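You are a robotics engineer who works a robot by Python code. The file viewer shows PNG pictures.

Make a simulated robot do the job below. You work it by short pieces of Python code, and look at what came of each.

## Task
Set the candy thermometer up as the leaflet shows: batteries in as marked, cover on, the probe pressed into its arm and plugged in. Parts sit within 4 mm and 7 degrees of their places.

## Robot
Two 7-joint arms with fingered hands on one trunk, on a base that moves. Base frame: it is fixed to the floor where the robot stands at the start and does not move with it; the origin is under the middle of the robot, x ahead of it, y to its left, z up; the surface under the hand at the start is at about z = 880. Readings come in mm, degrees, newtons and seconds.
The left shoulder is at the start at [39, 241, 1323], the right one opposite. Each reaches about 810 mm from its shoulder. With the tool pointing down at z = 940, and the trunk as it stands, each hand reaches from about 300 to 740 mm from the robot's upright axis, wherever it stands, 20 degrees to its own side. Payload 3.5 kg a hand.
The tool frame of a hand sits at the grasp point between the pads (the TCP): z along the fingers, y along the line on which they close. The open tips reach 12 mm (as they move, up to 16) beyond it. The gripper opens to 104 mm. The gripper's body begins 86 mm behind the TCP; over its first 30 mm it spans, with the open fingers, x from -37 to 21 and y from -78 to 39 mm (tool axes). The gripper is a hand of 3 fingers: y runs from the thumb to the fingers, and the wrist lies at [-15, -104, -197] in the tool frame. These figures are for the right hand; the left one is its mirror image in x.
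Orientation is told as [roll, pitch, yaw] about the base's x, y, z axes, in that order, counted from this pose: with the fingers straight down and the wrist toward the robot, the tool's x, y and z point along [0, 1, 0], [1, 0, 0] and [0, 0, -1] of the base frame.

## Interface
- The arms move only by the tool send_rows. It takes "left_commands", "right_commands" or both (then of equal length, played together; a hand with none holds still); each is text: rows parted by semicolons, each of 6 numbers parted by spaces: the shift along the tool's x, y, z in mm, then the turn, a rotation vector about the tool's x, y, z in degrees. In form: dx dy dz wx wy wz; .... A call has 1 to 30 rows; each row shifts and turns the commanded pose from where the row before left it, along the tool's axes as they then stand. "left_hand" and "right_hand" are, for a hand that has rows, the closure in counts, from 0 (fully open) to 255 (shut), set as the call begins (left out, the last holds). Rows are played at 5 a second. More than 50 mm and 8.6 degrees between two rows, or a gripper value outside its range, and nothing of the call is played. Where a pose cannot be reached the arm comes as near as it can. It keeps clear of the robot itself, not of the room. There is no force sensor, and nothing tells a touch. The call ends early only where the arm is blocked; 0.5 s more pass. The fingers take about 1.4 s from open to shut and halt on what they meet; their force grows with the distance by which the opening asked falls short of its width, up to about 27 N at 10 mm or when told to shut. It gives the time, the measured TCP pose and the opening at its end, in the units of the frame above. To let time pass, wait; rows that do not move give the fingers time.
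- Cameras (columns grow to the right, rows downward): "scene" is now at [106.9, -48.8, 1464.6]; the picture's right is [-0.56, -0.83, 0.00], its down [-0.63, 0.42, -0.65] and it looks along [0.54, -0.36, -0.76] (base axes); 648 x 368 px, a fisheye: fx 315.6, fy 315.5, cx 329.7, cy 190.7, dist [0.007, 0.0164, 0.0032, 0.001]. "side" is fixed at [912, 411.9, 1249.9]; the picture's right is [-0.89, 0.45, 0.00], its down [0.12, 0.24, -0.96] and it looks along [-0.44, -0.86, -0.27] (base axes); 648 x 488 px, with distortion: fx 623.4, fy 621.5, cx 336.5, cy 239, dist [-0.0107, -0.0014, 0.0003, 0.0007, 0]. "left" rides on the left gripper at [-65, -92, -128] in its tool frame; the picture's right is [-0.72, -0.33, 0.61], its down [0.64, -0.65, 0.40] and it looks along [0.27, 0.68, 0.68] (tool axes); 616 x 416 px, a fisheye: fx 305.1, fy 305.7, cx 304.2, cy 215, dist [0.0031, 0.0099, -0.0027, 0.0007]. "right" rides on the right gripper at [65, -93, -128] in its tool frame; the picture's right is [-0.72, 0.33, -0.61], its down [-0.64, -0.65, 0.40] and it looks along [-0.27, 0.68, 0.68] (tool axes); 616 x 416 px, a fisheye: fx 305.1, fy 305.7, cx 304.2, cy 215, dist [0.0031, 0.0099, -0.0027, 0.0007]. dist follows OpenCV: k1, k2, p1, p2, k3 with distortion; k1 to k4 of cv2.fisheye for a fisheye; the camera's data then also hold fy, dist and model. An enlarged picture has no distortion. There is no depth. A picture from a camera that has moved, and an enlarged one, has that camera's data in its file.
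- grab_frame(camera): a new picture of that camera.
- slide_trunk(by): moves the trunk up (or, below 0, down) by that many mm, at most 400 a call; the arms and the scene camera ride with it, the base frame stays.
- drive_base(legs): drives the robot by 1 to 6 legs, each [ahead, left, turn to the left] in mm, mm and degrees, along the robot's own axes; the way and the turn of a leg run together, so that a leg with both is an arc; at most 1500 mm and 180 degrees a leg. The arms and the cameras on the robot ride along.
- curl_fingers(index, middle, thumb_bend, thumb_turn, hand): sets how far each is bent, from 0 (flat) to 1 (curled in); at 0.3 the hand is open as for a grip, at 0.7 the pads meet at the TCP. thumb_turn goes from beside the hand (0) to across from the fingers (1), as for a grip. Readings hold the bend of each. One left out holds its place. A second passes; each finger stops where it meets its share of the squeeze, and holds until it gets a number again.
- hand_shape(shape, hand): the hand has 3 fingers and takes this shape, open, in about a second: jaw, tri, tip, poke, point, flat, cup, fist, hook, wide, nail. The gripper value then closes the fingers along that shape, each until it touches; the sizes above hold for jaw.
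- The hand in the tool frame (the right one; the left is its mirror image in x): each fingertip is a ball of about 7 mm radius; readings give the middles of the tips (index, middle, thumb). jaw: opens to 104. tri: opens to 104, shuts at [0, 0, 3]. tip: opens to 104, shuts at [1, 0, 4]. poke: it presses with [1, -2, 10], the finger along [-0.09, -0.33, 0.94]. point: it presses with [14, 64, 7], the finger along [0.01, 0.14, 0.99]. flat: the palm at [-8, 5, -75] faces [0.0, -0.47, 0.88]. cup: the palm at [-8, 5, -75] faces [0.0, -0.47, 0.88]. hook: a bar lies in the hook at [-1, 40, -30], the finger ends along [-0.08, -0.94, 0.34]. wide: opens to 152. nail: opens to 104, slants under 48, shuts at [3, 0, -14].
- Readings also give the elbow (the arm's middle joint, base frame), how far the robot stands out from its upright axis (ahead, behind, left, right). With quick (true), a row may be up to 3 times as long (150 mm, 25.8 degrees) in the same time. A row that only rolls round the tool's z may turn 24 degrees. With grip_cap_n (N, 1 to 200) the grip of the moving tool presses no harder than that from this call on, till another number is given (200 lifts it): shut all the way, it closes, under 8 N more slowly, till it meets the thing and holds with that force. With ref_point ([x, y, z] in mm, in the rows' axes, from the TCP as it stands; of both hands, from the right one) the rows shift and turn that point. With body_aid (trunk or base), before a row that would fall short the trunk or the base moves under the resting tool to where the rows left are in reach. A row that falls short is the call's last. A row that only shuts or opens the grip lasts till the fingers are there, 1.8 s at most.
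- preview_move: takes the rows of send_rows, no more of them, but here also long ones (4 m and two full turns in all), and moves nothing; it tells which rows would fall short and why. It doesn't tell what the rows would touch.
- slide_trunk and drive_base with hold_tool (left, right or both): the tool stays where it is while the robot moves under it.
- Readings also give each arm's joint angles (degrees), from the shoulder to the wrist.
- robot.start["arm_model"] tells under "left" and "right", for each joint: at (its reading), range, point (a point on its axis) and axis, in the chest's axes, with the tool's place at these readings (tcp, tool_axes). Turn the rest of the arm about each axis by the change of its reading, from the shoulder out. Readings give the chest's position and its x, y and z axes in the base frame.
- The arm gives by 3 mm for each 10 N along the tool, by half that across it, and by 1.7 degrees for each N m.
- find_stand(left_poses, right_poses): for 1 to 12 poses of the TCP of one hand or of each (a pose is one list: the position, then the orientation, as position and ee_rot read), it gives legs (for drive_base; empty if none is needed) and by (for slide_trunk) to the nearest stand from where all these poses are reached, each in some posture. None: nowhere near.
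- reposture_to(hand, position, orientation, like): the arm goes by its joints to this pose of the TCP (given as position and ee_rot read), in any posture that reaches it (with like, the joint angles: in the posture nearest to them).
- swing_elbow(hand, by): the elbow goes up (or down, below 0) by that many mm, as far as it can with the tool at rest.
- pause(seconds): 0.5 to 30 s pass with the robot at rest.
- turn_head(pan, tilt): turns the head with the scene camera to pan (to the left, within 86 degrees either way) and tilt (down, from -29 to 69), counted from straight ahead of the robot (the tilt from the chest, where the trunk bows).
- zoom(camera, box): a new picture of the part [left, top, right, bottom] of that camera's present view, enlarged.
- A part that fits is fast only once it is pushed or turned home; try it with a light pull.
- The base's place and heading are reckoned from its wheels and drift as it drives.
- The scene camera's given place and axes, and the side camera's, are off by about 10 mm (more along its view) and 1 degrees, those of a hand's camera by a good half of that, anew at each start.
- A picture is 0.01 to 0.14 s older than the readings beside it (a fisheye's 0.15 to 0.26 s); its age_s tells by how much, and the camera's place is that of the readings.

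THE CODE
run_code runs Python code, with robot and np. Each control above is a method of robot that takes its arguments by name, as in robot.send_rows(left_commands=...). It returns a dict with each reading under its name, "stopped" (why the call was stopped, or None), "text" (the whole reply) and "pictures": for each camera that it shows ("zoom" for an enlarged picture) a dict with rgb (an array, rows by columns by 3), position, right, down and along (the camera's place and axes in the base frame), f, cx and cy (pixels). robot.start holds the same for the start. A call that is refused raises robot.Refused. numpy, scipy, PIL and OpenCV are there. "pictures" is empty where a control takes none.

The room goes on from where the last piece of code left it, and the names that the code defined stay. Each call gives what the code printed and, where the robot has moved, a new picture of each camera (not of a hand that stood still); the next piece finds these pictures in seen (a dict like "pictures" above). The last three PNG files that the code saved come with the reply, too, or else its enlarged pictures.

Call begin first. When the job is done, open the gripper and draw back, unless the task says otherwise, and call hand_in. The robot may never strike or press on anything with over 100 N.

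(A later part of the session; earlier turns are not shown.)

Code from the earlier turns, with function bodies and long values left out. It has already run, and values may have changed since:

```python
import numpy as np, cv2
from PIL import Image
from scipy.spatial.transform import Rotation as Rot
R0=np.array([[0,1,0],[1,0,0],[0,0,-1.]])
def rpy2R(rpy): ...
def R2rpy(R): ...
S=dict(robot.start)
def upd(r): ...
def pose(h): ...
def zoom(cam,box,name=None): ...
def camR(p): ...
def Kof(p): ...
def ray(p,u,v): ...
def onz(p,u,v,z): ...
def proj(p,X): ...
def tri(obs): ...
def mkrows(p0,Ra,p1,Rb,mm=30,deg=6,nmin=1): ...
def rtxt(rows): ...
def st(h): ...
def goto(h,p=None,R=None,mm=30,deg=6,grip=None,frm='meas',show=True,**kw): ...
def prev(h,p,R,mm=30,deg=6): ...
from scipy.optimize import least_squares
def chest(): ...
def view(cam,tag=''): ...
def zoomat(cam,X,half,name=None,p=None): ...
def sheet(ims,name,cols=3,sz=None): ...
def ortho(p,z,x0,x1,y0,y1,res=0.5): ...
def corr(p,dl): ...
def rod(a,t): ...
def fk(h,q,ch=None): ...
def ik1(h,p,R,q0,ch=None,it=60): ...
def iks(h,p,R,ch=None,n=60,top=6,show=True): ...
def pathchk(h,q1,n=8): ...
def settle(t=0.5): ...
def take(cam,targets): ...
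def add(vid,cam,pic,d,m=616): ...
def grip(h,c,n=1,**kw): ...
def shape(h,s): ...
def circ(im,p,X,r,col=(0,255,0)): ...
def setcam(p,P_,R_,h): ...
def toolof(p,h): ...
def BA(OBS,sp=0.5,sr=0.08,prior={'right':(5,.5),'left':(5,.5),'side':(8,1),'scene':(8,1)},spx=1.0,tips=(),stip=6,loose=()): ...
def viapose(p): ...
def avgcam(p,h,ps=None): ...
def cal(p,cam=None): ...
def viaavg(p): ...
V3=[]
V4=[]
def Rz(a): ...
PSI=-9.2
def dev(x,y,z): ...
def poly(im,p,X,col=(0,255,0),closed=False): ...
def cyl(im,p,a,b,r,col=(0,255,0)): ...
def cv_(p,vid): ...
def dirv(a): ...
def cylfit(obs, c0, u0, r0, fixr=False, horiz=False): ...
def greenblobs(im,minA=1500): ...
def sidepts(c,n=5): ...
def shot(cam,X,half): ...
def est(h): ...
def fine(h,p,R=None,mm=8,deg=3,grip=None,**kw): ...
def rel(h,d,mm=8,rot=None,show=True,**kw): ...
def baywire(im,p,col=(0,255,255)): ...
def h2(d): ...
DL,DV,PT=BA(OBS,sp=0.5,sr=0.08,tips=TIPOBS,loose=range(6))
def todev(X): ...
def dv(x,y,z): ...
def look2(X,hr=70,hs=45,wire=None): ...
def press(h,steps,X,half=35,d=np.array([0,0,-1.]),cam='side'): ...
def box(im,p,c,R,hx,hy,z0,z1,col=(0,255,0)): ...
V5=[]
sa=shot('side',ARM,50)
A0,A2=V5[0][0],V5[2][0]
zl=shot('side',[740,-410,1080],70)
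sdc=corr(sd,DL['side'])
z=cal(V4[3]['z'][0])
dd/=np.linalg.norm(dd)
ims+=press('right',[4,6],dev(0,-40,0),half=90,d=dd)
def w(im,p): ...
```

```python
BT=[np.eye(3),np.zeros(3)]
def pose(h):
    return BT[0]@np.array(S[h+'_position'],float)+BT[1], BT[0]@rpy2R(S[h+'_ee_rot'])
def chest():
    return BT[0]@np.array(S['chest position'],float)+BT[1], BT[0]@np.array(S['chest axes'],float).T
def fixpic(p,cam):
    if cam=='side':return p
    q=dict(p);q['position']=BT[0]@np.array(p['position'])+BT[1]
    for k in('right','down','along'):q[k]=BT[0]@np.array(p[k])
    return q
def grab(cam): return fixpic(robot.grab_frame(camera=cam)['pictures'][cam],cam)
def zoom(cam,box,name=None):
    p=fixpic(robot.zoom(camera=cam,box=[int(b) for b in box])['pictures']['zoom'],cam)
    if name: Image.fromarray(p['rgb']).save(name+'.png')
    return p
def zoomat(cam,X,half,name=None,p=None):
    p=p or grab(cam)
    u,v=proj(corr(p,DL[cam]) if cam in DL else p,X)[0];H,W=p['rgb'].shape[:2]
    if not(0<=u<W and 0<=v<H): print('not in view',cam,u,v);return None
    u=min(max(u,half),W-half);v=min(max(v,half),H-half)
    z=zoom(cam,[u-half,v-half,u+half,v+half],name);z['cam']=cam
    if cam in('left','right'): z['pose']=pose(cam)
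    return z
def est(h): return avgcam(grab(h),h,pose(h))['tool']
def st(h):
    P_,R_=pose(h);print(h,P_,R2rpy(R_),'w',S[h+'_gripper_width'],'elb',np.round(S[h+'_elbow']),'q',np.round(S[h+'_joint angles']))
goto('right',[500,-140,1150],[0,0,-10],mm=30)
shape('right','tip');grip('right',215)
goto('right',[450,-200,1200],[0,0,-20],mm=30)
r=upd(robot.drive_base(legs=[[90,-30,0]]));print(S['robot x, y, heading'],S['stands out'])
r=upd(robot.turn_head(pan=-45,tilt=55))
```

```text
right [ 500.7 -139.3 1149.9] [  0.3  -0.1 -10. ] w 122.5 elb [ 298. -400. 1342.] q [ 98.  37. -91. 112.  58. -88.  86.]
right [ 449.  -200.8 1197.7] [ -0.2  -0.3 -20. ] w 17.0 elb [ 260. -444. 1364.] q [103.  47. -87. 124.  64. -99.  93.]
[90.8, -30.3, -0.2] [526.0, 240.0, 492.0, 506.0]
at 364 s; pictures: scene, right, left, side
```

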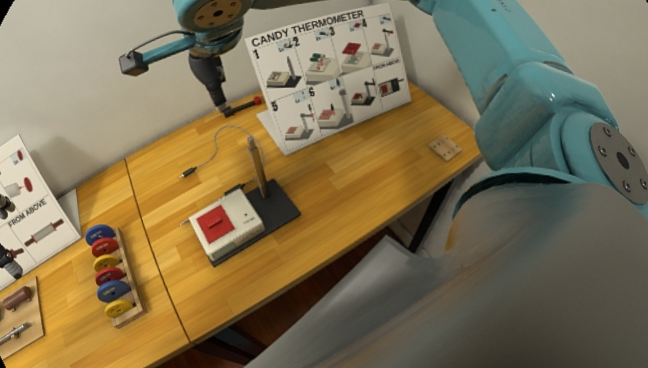

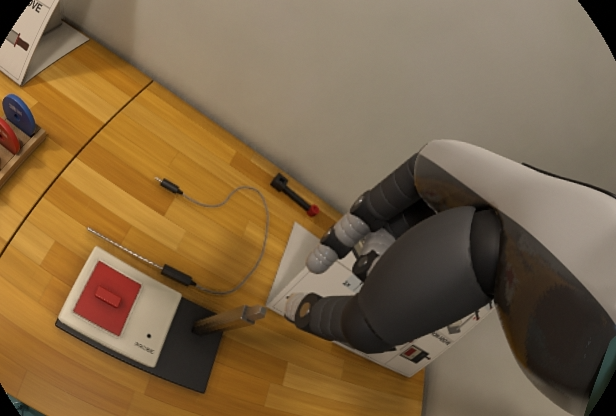

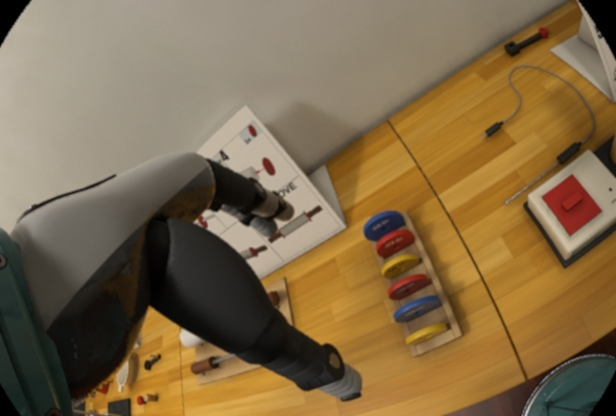

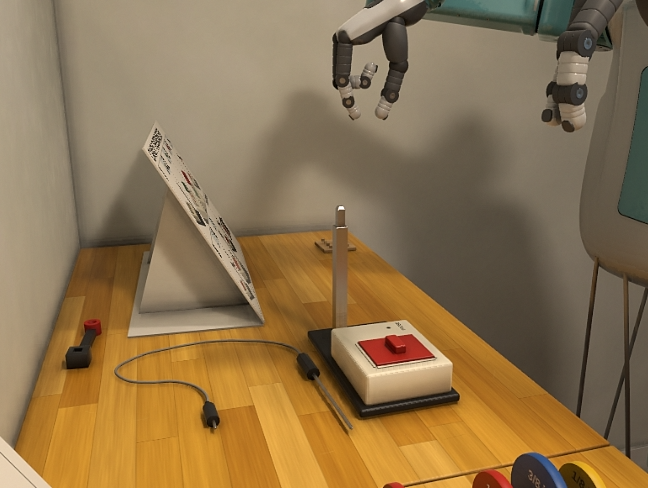

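```python
p=cal(dict(grab('side'),cam='side'));print(p['position'],sdc['position'])
for uv in[(582,230),(595,260),(585,360),(578,415),(598,100)]:
    o,d=ray(p,*uv);v=np.array([90.8,-30.3])-o[:2];t=v@d[:2]/(d[:2]@d[:2]);X=o+t*d;print(uv,X,np.linalg.norm(X[:2]-[90.8,-30.3]))
z=cal(dict(grab('left'),cam='left'))
print('rack',[onz(z,*uv,885) for uv in[(462,337),(412,356),(403,208)]], 'edge',onz(z,524,382,880))
r=upd(robot.drive_base(legs=[[45,0,0],[0,0,20]]));print(S['robot x, y, heading'],S['stands out']);st('right');st('left')
```

```text
[ 914.8  417.4 1249.3] [ 914.8  417.4 1249.3]
(582, 230) [ 218.6 -179.4 1026.5] 196.3466104600577
(595, 260) [ 201.3 -165.6  983.5] 174.68141209548617
(585, 360) [ 198.8 -163.4  827.2] 171.44900141852074
(578, 415) [ 198.9 -163.5  734.4] 171.56213241861266
(598, 100) [ 217.4 -178.5 1206.3] 194.94916175129364
rack [array([516.8, 102.9, 885. ]), array([536.1, 182.2, 885. ]), array([761.2,  59.3, 885. ])] edge [408.2  63.5 880. ]
[136.3, -31.9, 19.5] [525.0, 240.0, 493.0, 505.0]
right [ 627.7  -67.9 1199.5] [-0.2 -0.3 -0.3] w 17.0 elb [ 531. -360. 1365.] q [103.  47. -87. 124.  64. -99.  93.]
left [ 509.2  261.8 1221.1] [ 0.   0.  19.6] w 103.6 elb [ 257.  465. 1335.] q [ 94.  42. -71. 123.  64. -98.  74.]
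at 366 s; pictures: scene, right, left, side
```

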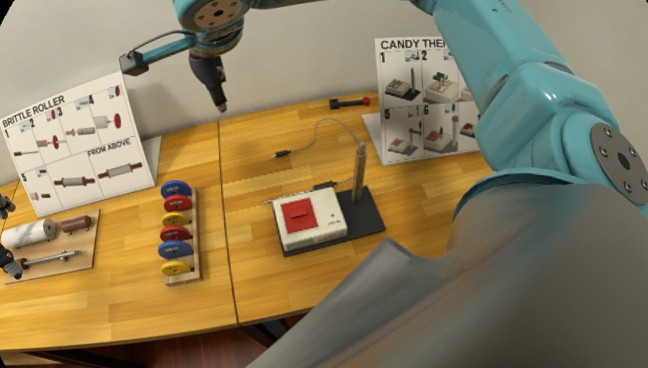

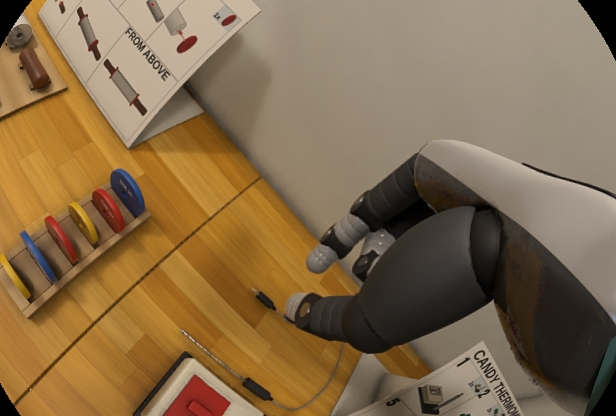

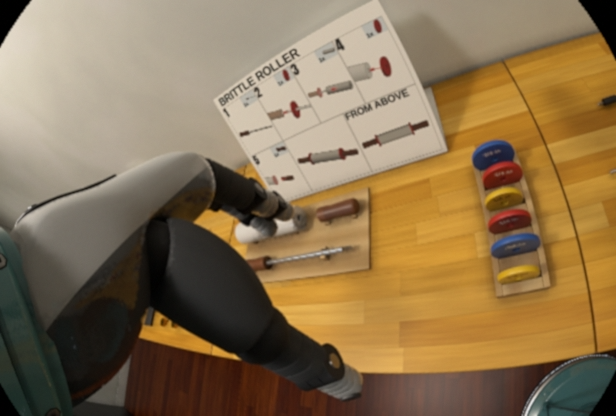

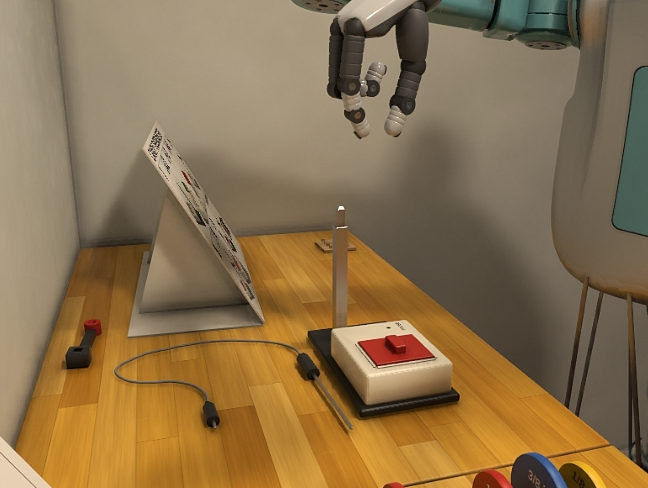

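```python
KN=dict(sock=dev(-18.1,-64.1,0),post=dev(24.6,-130.2,146.6),ptip=PT['ptip'],plugtip=np.array([762.8,-142.7,888.8]),K1=PT['K1'],K2=PT['K2'],K3=PT['K3'],hole=np.array([876.1,-372.7,899.4]),ring=np.array([849.9,-457.8,900.]))
def marks(z,names=None):
    im=z['rgb'].copy()
    for k in names or KN:
        u,v=proj(z,KN[k])[0]
        if 0<u<648 and 0<v<616: cv2.circle(im,(int(u*8),int(v*8)),24,(0,255,255),1,cv2.LINE_AA,3);cv2.putText(im,k,(int(u)+6,int(v)),0,0.4,(0,255,255))
    return im
goto('right',[690,-130,1110],[0,10,-20],mm=30);shape('right','jaw');grip('right',0);settle(1)
W1=[shot('right',X,hf) for X,hf in[([690,-150,885],100),(KN['sock'],50),(KN['hole'],45)]]
goto('right',[790,-220,1050],[0,-5,-40],mm=30);settle(1)
W2=[shot('right',X,hf) for X,hf in[([720,-170,885],110),([860,-410,890],70)]]
sheet([marks(z) for z in W1+W2 if z],'a',3)
```

```text
right [ 690.4 -130.  1109.1] [  0.   10.  -20.2] w 17.0 elb [ 526. -384. 1322.] q [ 92.  52. -90. 108.  63. -92.  95.]
not in view right 246.9825931204801 452.511876863193
right [ 791.  -220.5 1050. ] [ -0.3  -4.8 -39.9] w 98.2 elb [ 526. -375. 1300.] q [ 87.  50. -98.  89.  45. -87. 105.]
at 373 s; pictures: scene, right, side, a.png
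```

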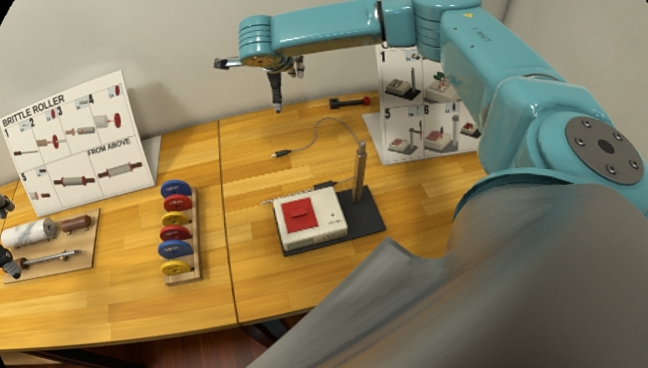

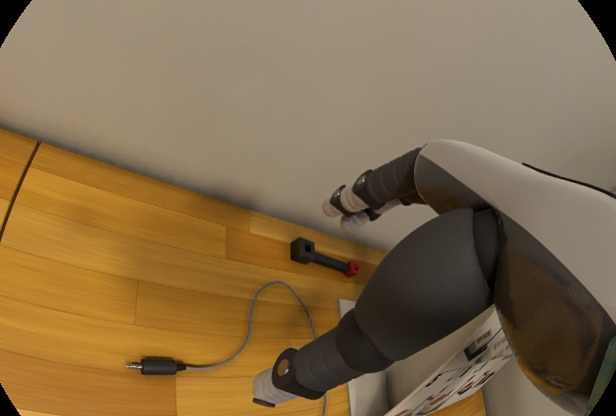

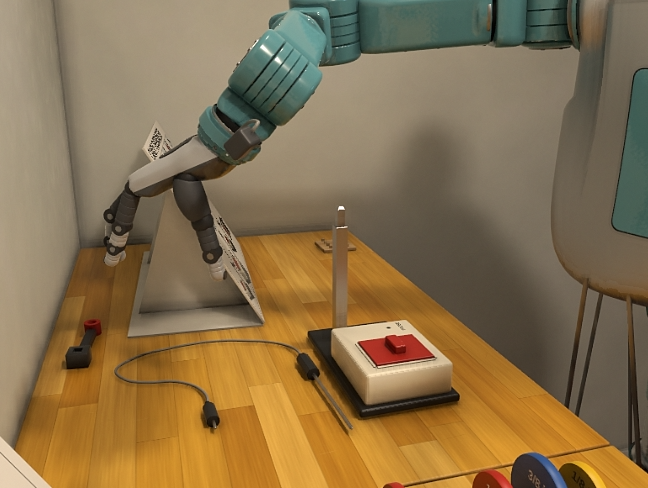

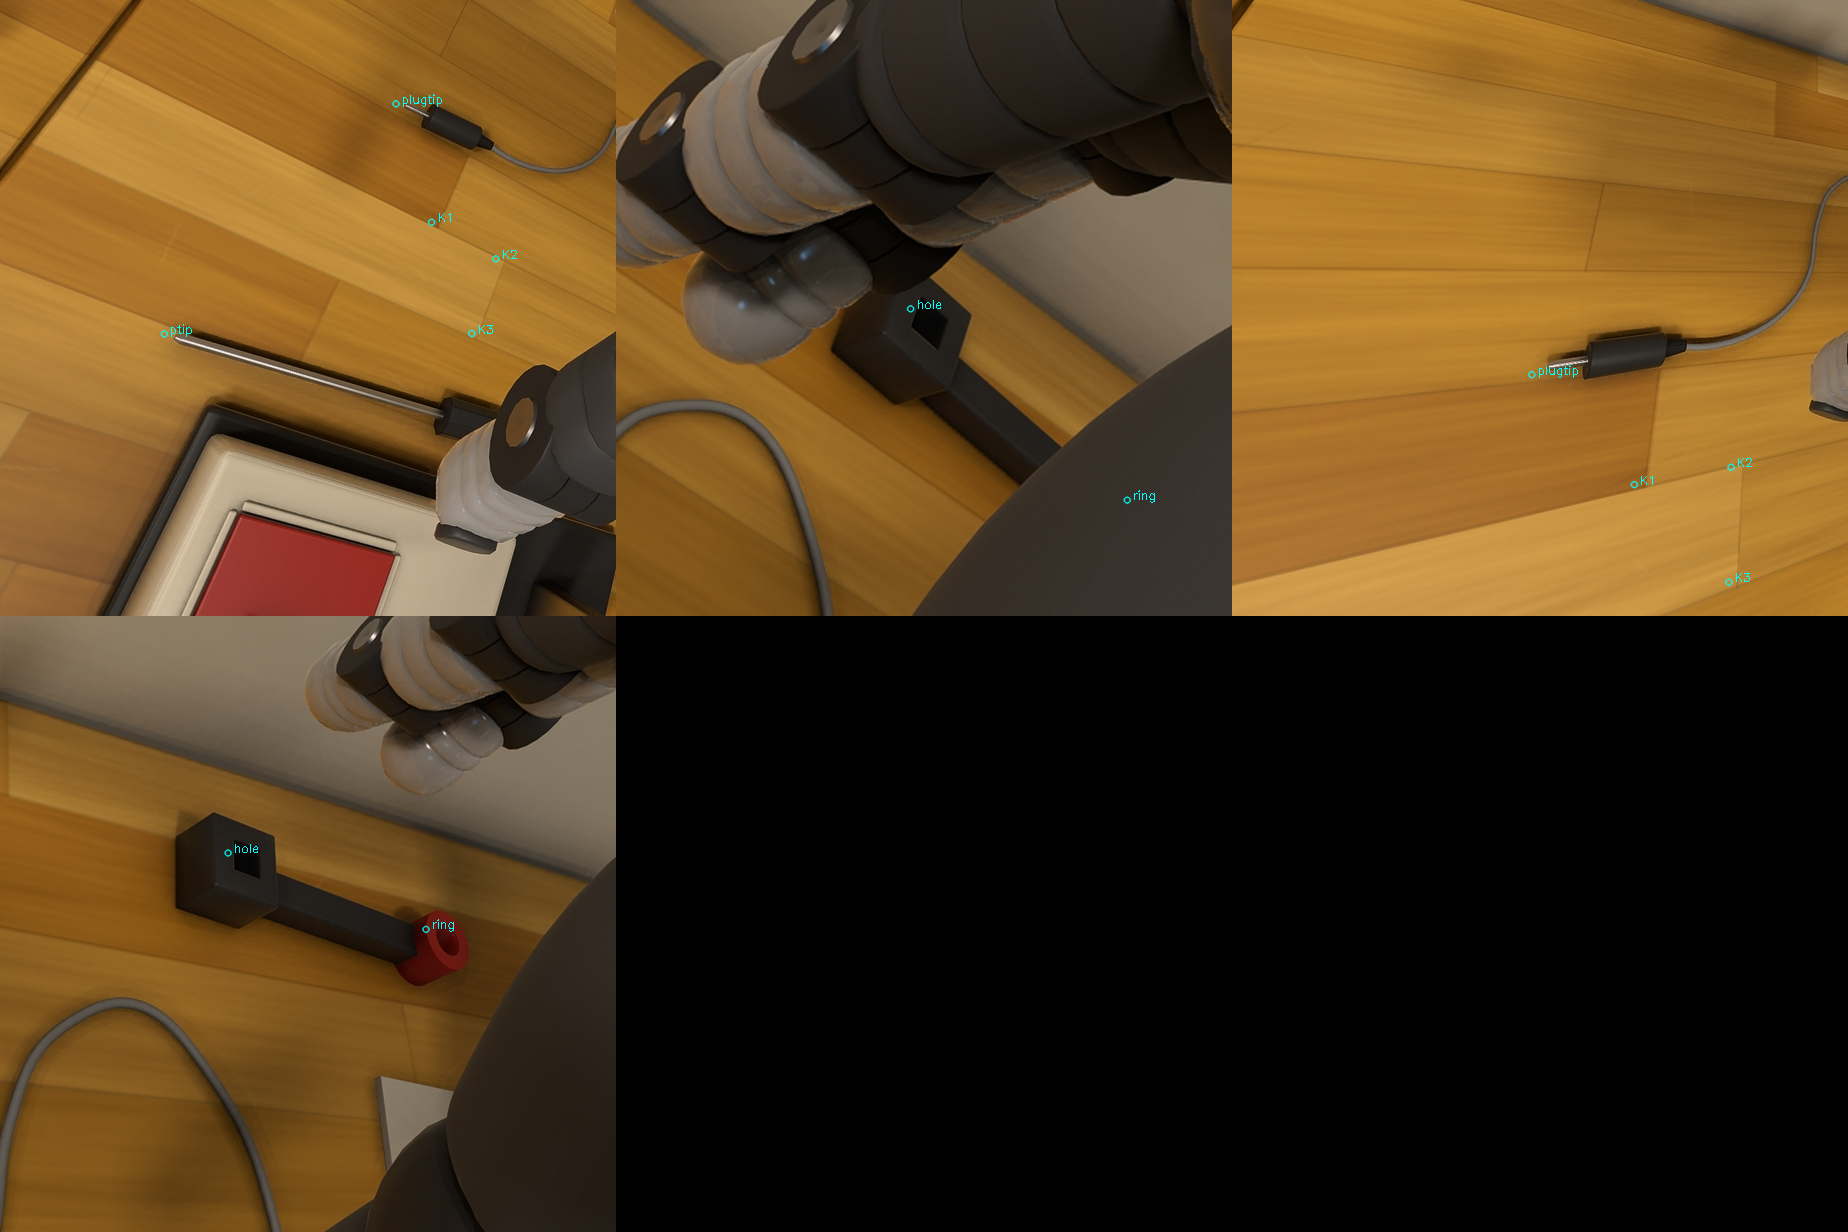

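```python
def reloc(obs,apply=True):
    c0=np.array([700,-200,0.])
    def T(x): R=Rz(x[2]);return R,c0-R@c0+[x[0],x[1],x[3]]
    def mv(p,x):
        R,t=T(x);q=dict(p);q['position']=R@p['position']+t
        for k in('right','down','along'):q[k]=R@np.array(p[k])
        return q
    def f(x):
        res=[]
        for p,X,u,v in obs:
            X=KN[X] if isinstance(X,str) else X
            o,d=ray(mv(p,x),u,v);res.append(np.cross(X-o,d))
        return np.r_[np.concatenate(res),x[3]*2]
    s=least_squares(f,np.zeros(4),loss='soft_l1');print(np.round(s.x,2).tolist(),np.round(np.linalg.norm(s.fun[:-1].reshape(-1,3),axis=1),1))
    if apply:
        R,t=T(s.x);BT[1]=R@BT[1]+t;BT[0]=R@BT[0]
    return lambda p:mv(p,s.x)
KN['cB']=dev(34.6,30.6,4);KN['cC']=dev(34.6,-30.6,4)
mv=reloc([(W1[0],'plugtip',404,105),(W1[0],'K1',440,226),(W1[0],'K2',503,263),(W1[0],'K3',478,338),(W1[0],'ptip',174,338),(W1[0],'cB',240,515),(W1[0],'cC',395,555),(W1[2],'hole',313,328),(W2[0],'plugtip',315,368),(W2[0],'K1',414,483),(W2[0],'K2',510,466),(W2[0],'K3',506,585),(W2[1],'hole',247,243),(W2[1],'ring',447,325)])
AY=-16.8;AH=np.array([876.1,-372.6,899.6])
def armwire(im,p,c=None,R=None,col=(0,255,0)):
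    c=AH if c is None else c;R=Rz(AY) if R is None else R
    box(im,p,c,R,12.5,12.5,-20,0,col);box(im,p,c,R,5.4,5.4,0,0,col);box(im,p,c+R@[0,-46,0],R,6,33.5,-16,-4,col);cyl(im,p,c+R@[0,-89.5,-19],c+R@[0,-89.5,0],11,col)
z=mv(W2[1]);im=z['rgb'].copy();armwire(im,z);im2=sa['rgb'].copy();armwire(im2,sa);sheet([im,im2],'a',2)
for roll in(0,-15,-25):
    R=rpy2R([roll,-12,AY]);q=ik1('right',AH+[0,0,-5],R,S['right_joint angles']);pts=fk('right',q)[2];print(roll,np.round(q),'elb',pts[3],'wr',pts[5])
print('leaf',tri([(zl,229,85),(A2 if False else cal(V4[3]['p'] if False else dict(V4[3]['p'],pose=V4[3]['pose']),'right'),533,28)]))
```

```text
[1.21, 4.61, 0.68, -0.56] [1.5 0.3 0.2 0.3 1.2 0.3 0.6 0.  1.4 0.4 0.5 1.4 1.1 1.8]
0 [  68.   51. -106.   48.   33.  -26.   91.] elb [ 508.  -381.4 1226.1] wr [ 734.6 -345.6 1065.8]
-15 [  70.   43. -108.   43.   35.  -40.   82.] elb [ 522.2 -343.4 1218.5] wr [ 750.1 -296.5 1063.1]
-25 [  68.   34. -109.   32.   37.  -46.   75.] elb [ 527.9 -302.2 1203.7] wr [ 761.5 -265.2 1054. ]
leaf (array([ 769.3, -415.2, 1144.3]), [0.4, 0.4])
at 373 s; pictures: a.png
```

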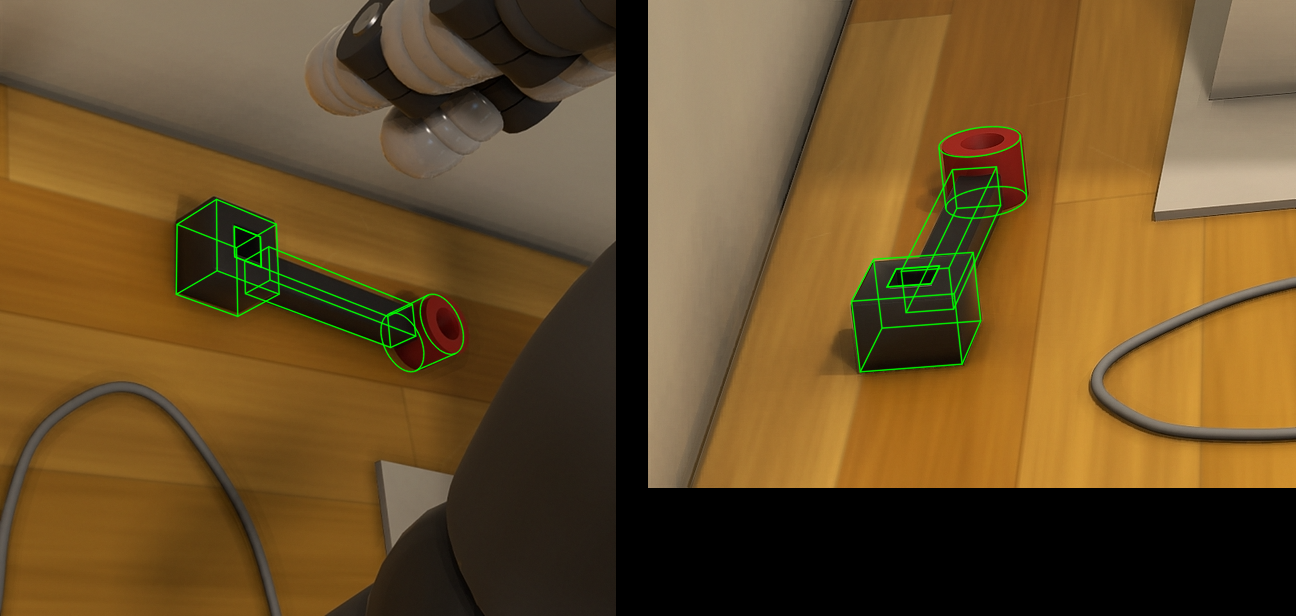

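```python
shape('right','tri');grip('right',182);print(S['right_gripper_width'],S['right_fingertips'])
Ra=Rz(AY)@Rot.from_euler('x',-9,degrees=True).as_matrix()@Rot.from_euler('y',-8,degrees=True).as_matrix()@R0
G=AH+[0,0,-7.8]-Ra@np.array([0,0,3.5])
print(G)
goto('right',G+[-25,20,90],Ra,mm=20,deg=5)
goto('right',G+[-8,2,40],Ra,mm=15,deg=5);settle()
a,b=look2(AH+[0,0,30],hr=90,hs=80,wire=armwire)
```

```text
27.7 [[8.1, 20.4, 4.2], [-8.3, 21.3, 3.9], [0.0, -21.4, 3.4]]
[ 875.8 -371.9  895.2]
right [ 849.9 -352.   984.9] [ -9.1  -8.1 -15.4] w 29.7 elb [ 496. -421. 1280.] q [  80.   60. -102.   72.   39.  -52.   75.]
right [ 868.  -368.5  936. ] [ -9.   -7.7 -15.7] w 29.7 elb [ 510. -390. 1254.] q [  75.   53. -105.   56.   42.  -41.   73.]
at 382 s; pictures: scene, right, side, a.png
```

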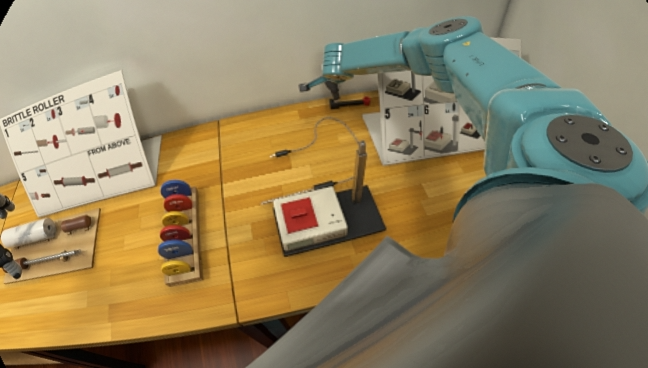

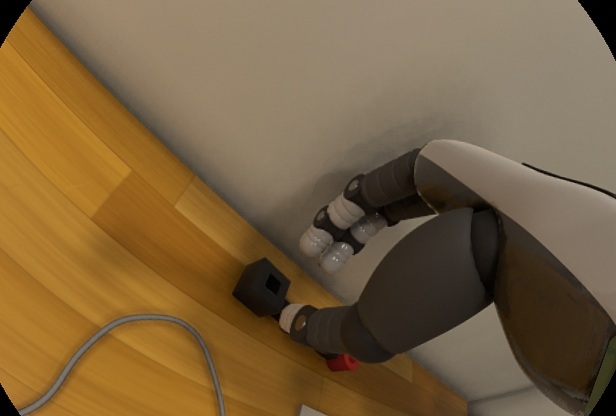

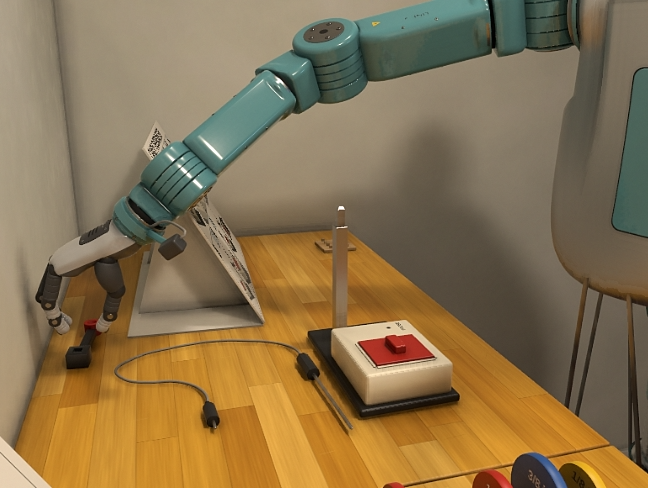

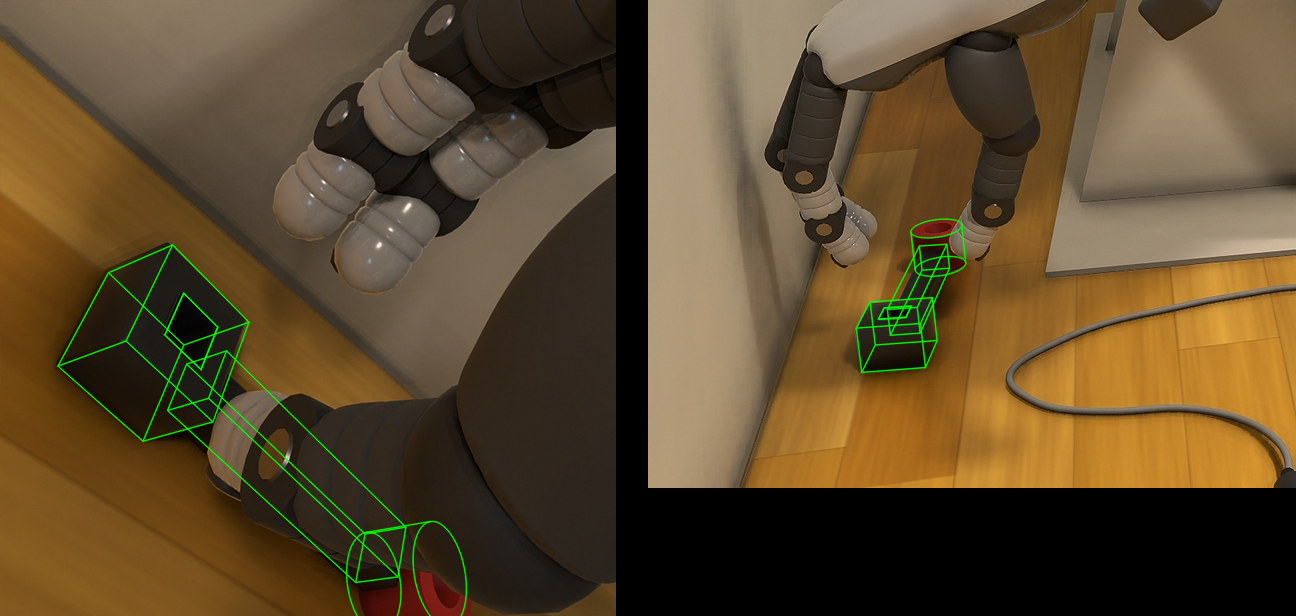

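```python
fine('right',G+[-3,0,22],Ra,mm=6,grip=174);print(S['right_gripper_width'],S['right_fingertips'])
fine('right',G+[-0.7,0,0.3],Ra,mm=4);print(S['right_gripper_width'],S['right_fingertips'])
a,b=look2(AH+[0,0,10],hr=90,hs=55,wire=armwire)
```

```text
fine right [ 872.2 -372.6  916.4] [ -9.1  -8.  -15.6] err [-0.6 -0.6 -0.8] w 32.8
32.8 [[8.4, 23.1, 3.6], [-7.7, 24.2, 4.6], [0.5, -24.5, 1.9]]
fine right [ 874.6 -371.5  896. ] [ -9.1  -8.1 -15.6] err [-0.5  0.4  0.4] w 33.7
33.7 [[8.4, 23.1, 3.6], [-8.5, 23.3, 2.5], [0.5, -24.5, 1.9]]
at 386 s; pictures: scene, right, side, a.png
```

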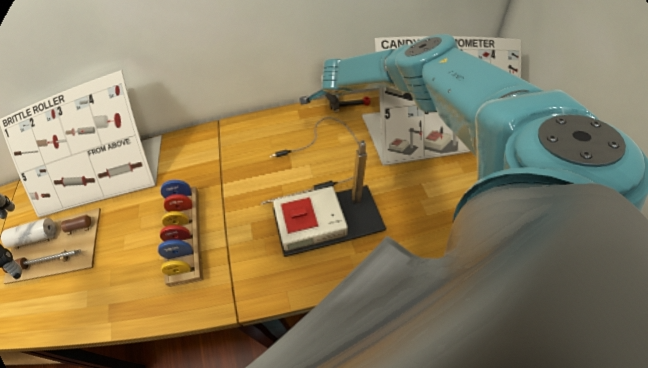

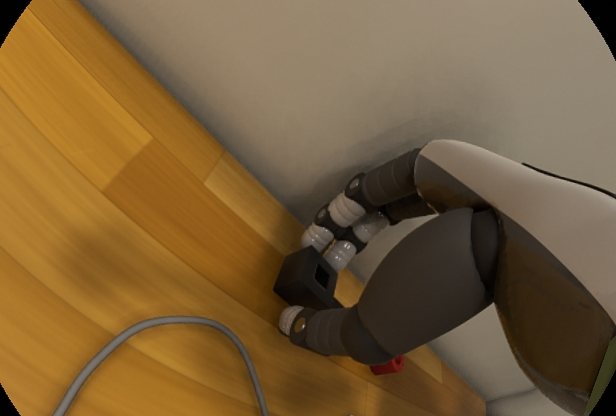

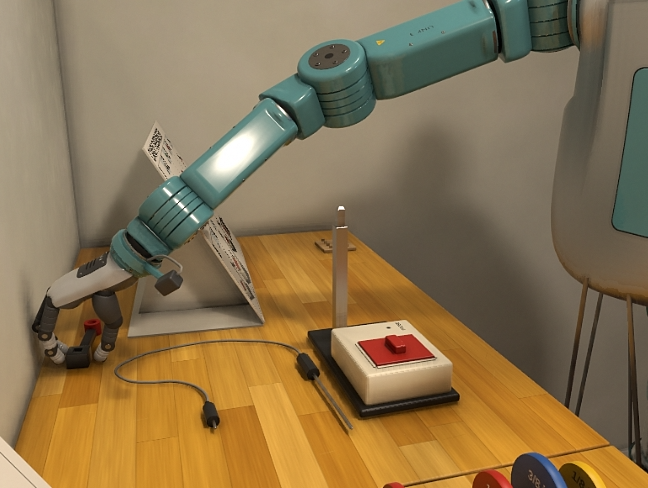

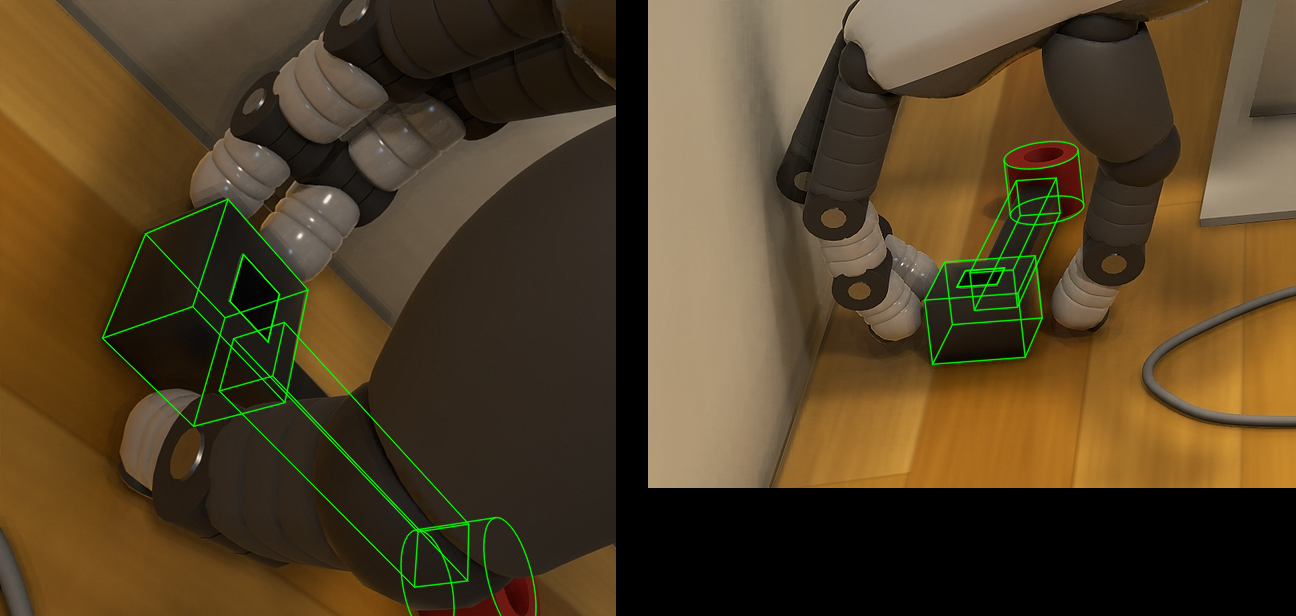

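```python
rel('right',[0,0,-0.8],show=False)
grip('right',255,n=3,grip_cap_n=12);print(S['right_gripper_width'],S['right_fingertips'])
Pg,Rg=est('right');HA=(Rg.T@(AH-Pg),Rg.T@Rz(AY))
rel('right',[-5,5,30],mm=5);print(S['right_fingertips'])
def held(im,p):
    P_,R_=est('right');armwire(im,p,P_+R_@HA[0],R_@HA[1])
a,b=look2(AH+[-5,-20,30],hr=110,hs=55,wire=held)
```

```text
22.3 [[9.1, 17.2, 3.8], [-9.0, 16.9, 4.0], [1.3, -19.2, 2.9]]
rel right [ 871.  -367.   925.4] [ -9.1  -8.  -15.6] w 21.6
[[8.1, 16.7, 3.3], [-9.0, 16.9, 4.0], [1.3, -19.2, 2.9]]
at 390 s; pictures: scene, right, side, a.png
```

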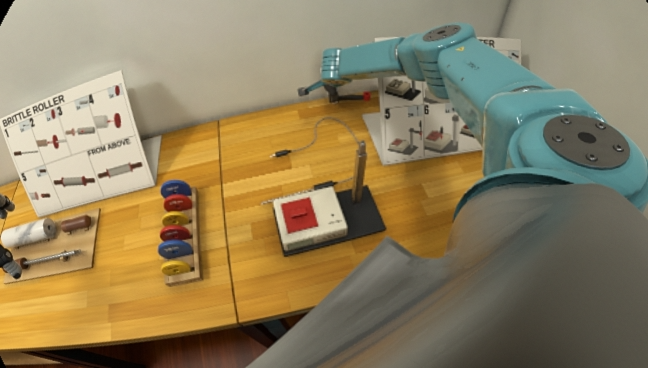

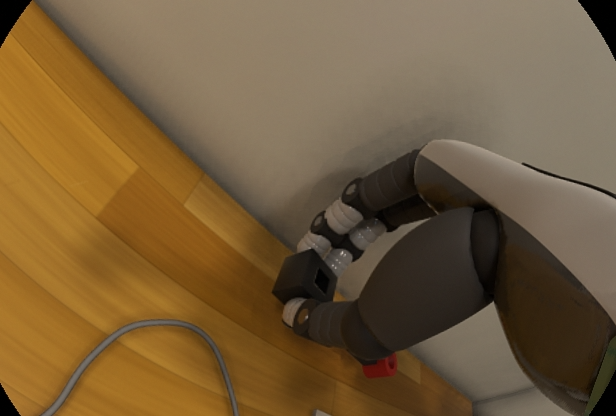

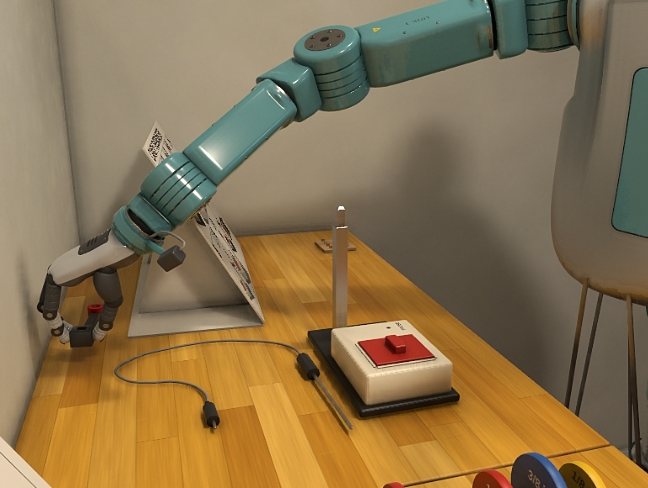

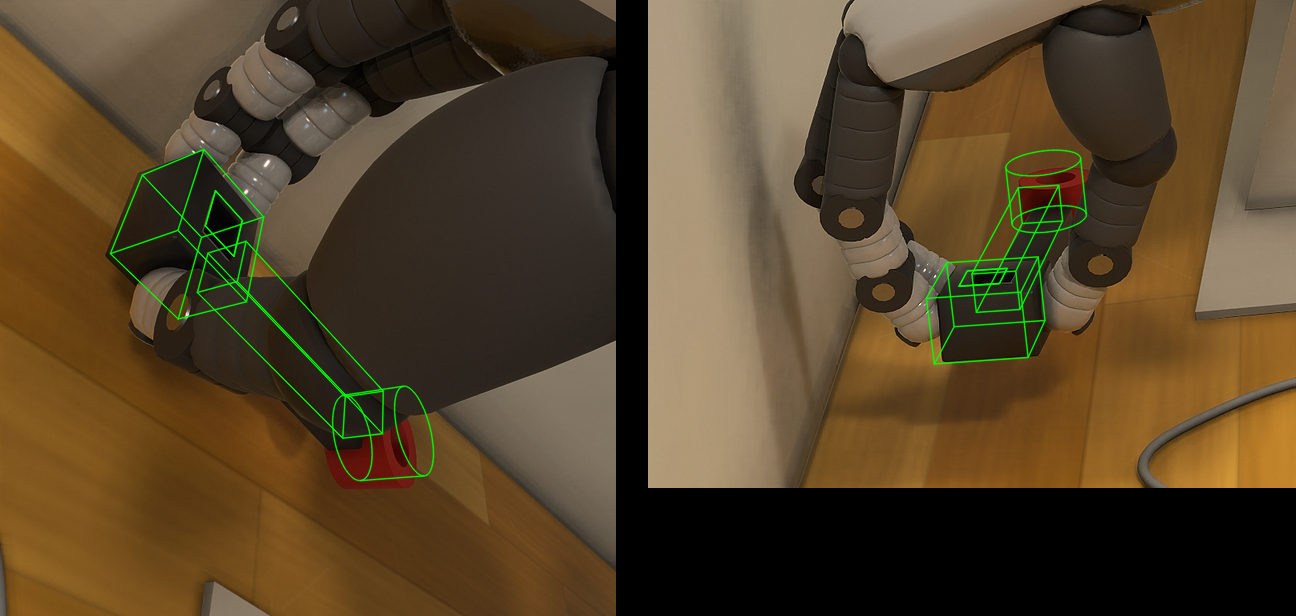

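```python
goto('right',[860,-280,960],Ra,mm=12)
goto('right',[740,-190,1030],Ra,mm=15);print(S['right_fingertips'])
r=upd(robot.slide_trunk(by=130));print(S['chest position'],S['chest axes'],S['trunk travel left (down, up)']);st('right');st('left')
Rm=Rz(PSI-AY)@Ra
for z_ in(1110,1065):
    q=ik1('right',np.array([555,-271,z_]),Rm,S['right_joint angles']);print(None if q is None else (np.round(q),fk('right',q)[2][[3,5]]))
prev('right',[555,-271,1125],Rm);
```

```text
right [ 859.3 -279.   960.1] [ -9.   -8.  -15.6] w 21.4 elb [ 520. -371. 1263.] q [  78.   49. -103.   67.   38.  -55.   81.]
right [ 739.4 -191.1 1031.1] [ -8.9  -8.  -15.6] w 21.4 elb [ 516. -394. 1297.] q [  86.   54. -103.  106.   36.  -86.   96.]
[[7.5, 15.3, 3.8], [-9.0, 16.9, 4.0], [0.6, -19.2, 3.3]]
[138.5, -28.7, 1455.0] [[0.9421, 0.3352, -0.0123], [-0.3352, 0.9421, 0.0001], [0.0116, 0.0041, 0.9999]] [-550.0, 205.0]
right [ 740.  -189.6 1160. ] [ -9.   -7.9 -15.6] w 21.4 elb [ 477. -383. 1324.] q [ 50.  48. -56. 102.  19. -95.  74.]
left [ 504.6  262.9 1349.4] [ 0.   0.1 20.3] w 103.6 elb [ 266.  437. 1404.] q [  75.   35.  -52.  120.   54. -109.   64.]
(array([ 22.,  76., -61., 141.,   6., -91.,  96.]), array([[ 384. , -502. , 1369.1],
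       [ 427.9, -236.8, 1290.9]]))
(array([ 18.,  72., -64., 134.,  -0., -87.,  98.]), array([[ 381.1, -494.3, 1345.2],
       [ 427.9, -236.8, 1245.9]]))
every row is in reach
right fingertips at the last pose, as now bent (base frame): [[571.0, -271.0, 1124.0], [569.0, -288.0, 1127.0], [535.0, -274.0, 1121.0]]
at 397 s; pictures: scene, right, left, side
```

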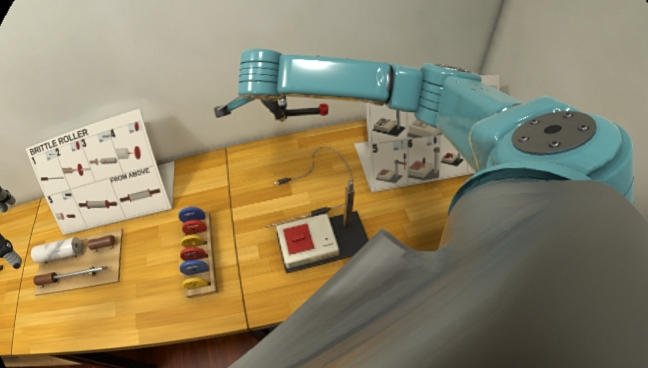

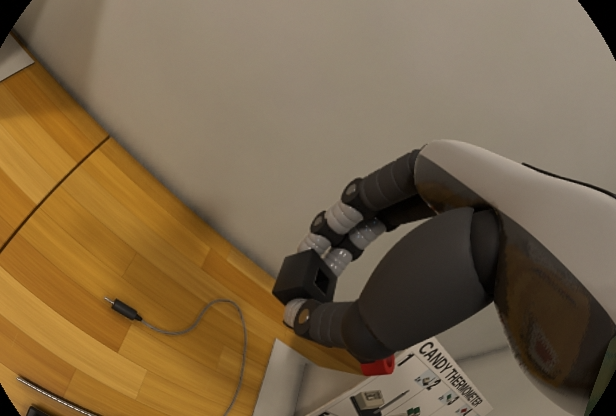

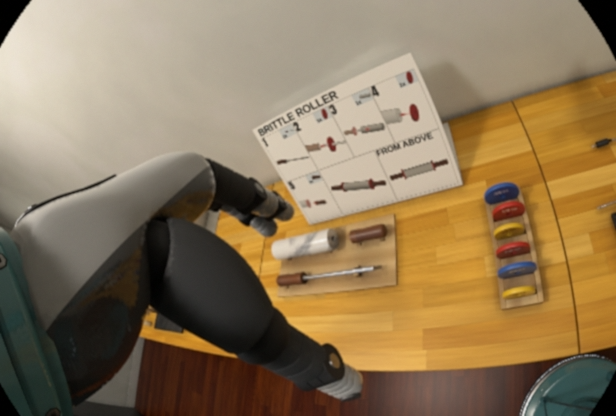

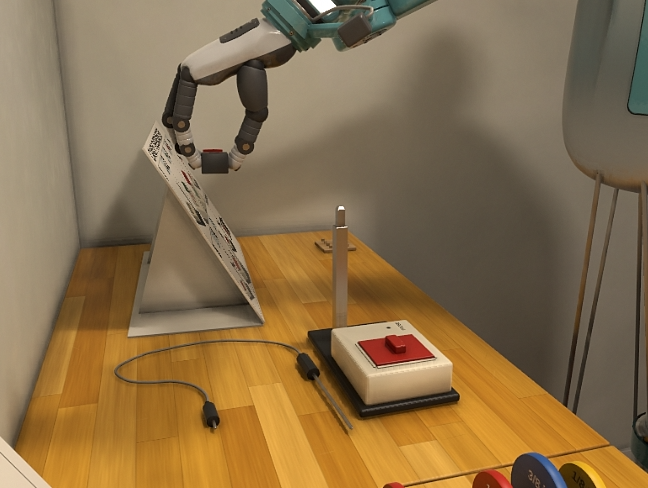

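```python
r=upd(robot.slide_trunk(by=70))
goto('right',[620,-230,1150],Rm,mm=15)
goto('right',[556,-271,1125],Rm,mm=12)
fine('right',[556,-271,1105],Rm,mm=6);print(S['right_fingertips'])
PP=dev(24.6,-130.2,0)
def postwire(im,p):
    box(im,p,PP,Rz(PSI),7.5,7.5,60,120.5,(0,255,255));box(im,p,PP,Rz(PSI),5,5,120.5,142,(0,255,255));box(im,p,PP,Rz(PSI),3,3,146.6,146.6,(0,255,255))
def w(im,p): held(im,p);postwire(im,p)
a,b=look2(PP+[0,-20,160],hr=110,hs=45,wire=w)
a2=shot('right',PP+[0,0,165],60);sheet([a,b,a2],'b',3)
```

```text
right [ 618.4 -230.  1150. ] [-9.2 -7.6 -8.1] w 21.4 elb [ 341. -435. 1308.] q [  3.  46. -26. 124.  -2. -90.  64.]
right [ 556.5 -271.7 1126.4] [-9.2 -8.1 -7.5] w 21.4 elb [ 291. -482. 1338.] q [-16.  54. -22. 132.  -8. -84.  74.]
fine right [ 557.1 -271.7 1105.3] [-9.2 -8.  -8.1] err [ 1.1 -0.7  0.3] w 21.4
[[7.5, 15.3, 3.8], [-9.0, 16.9, 4.0], [-0.2, -19.2, 2.7]]
at 404 s; pictures: scene, right, left, side, a.png, b.png
```

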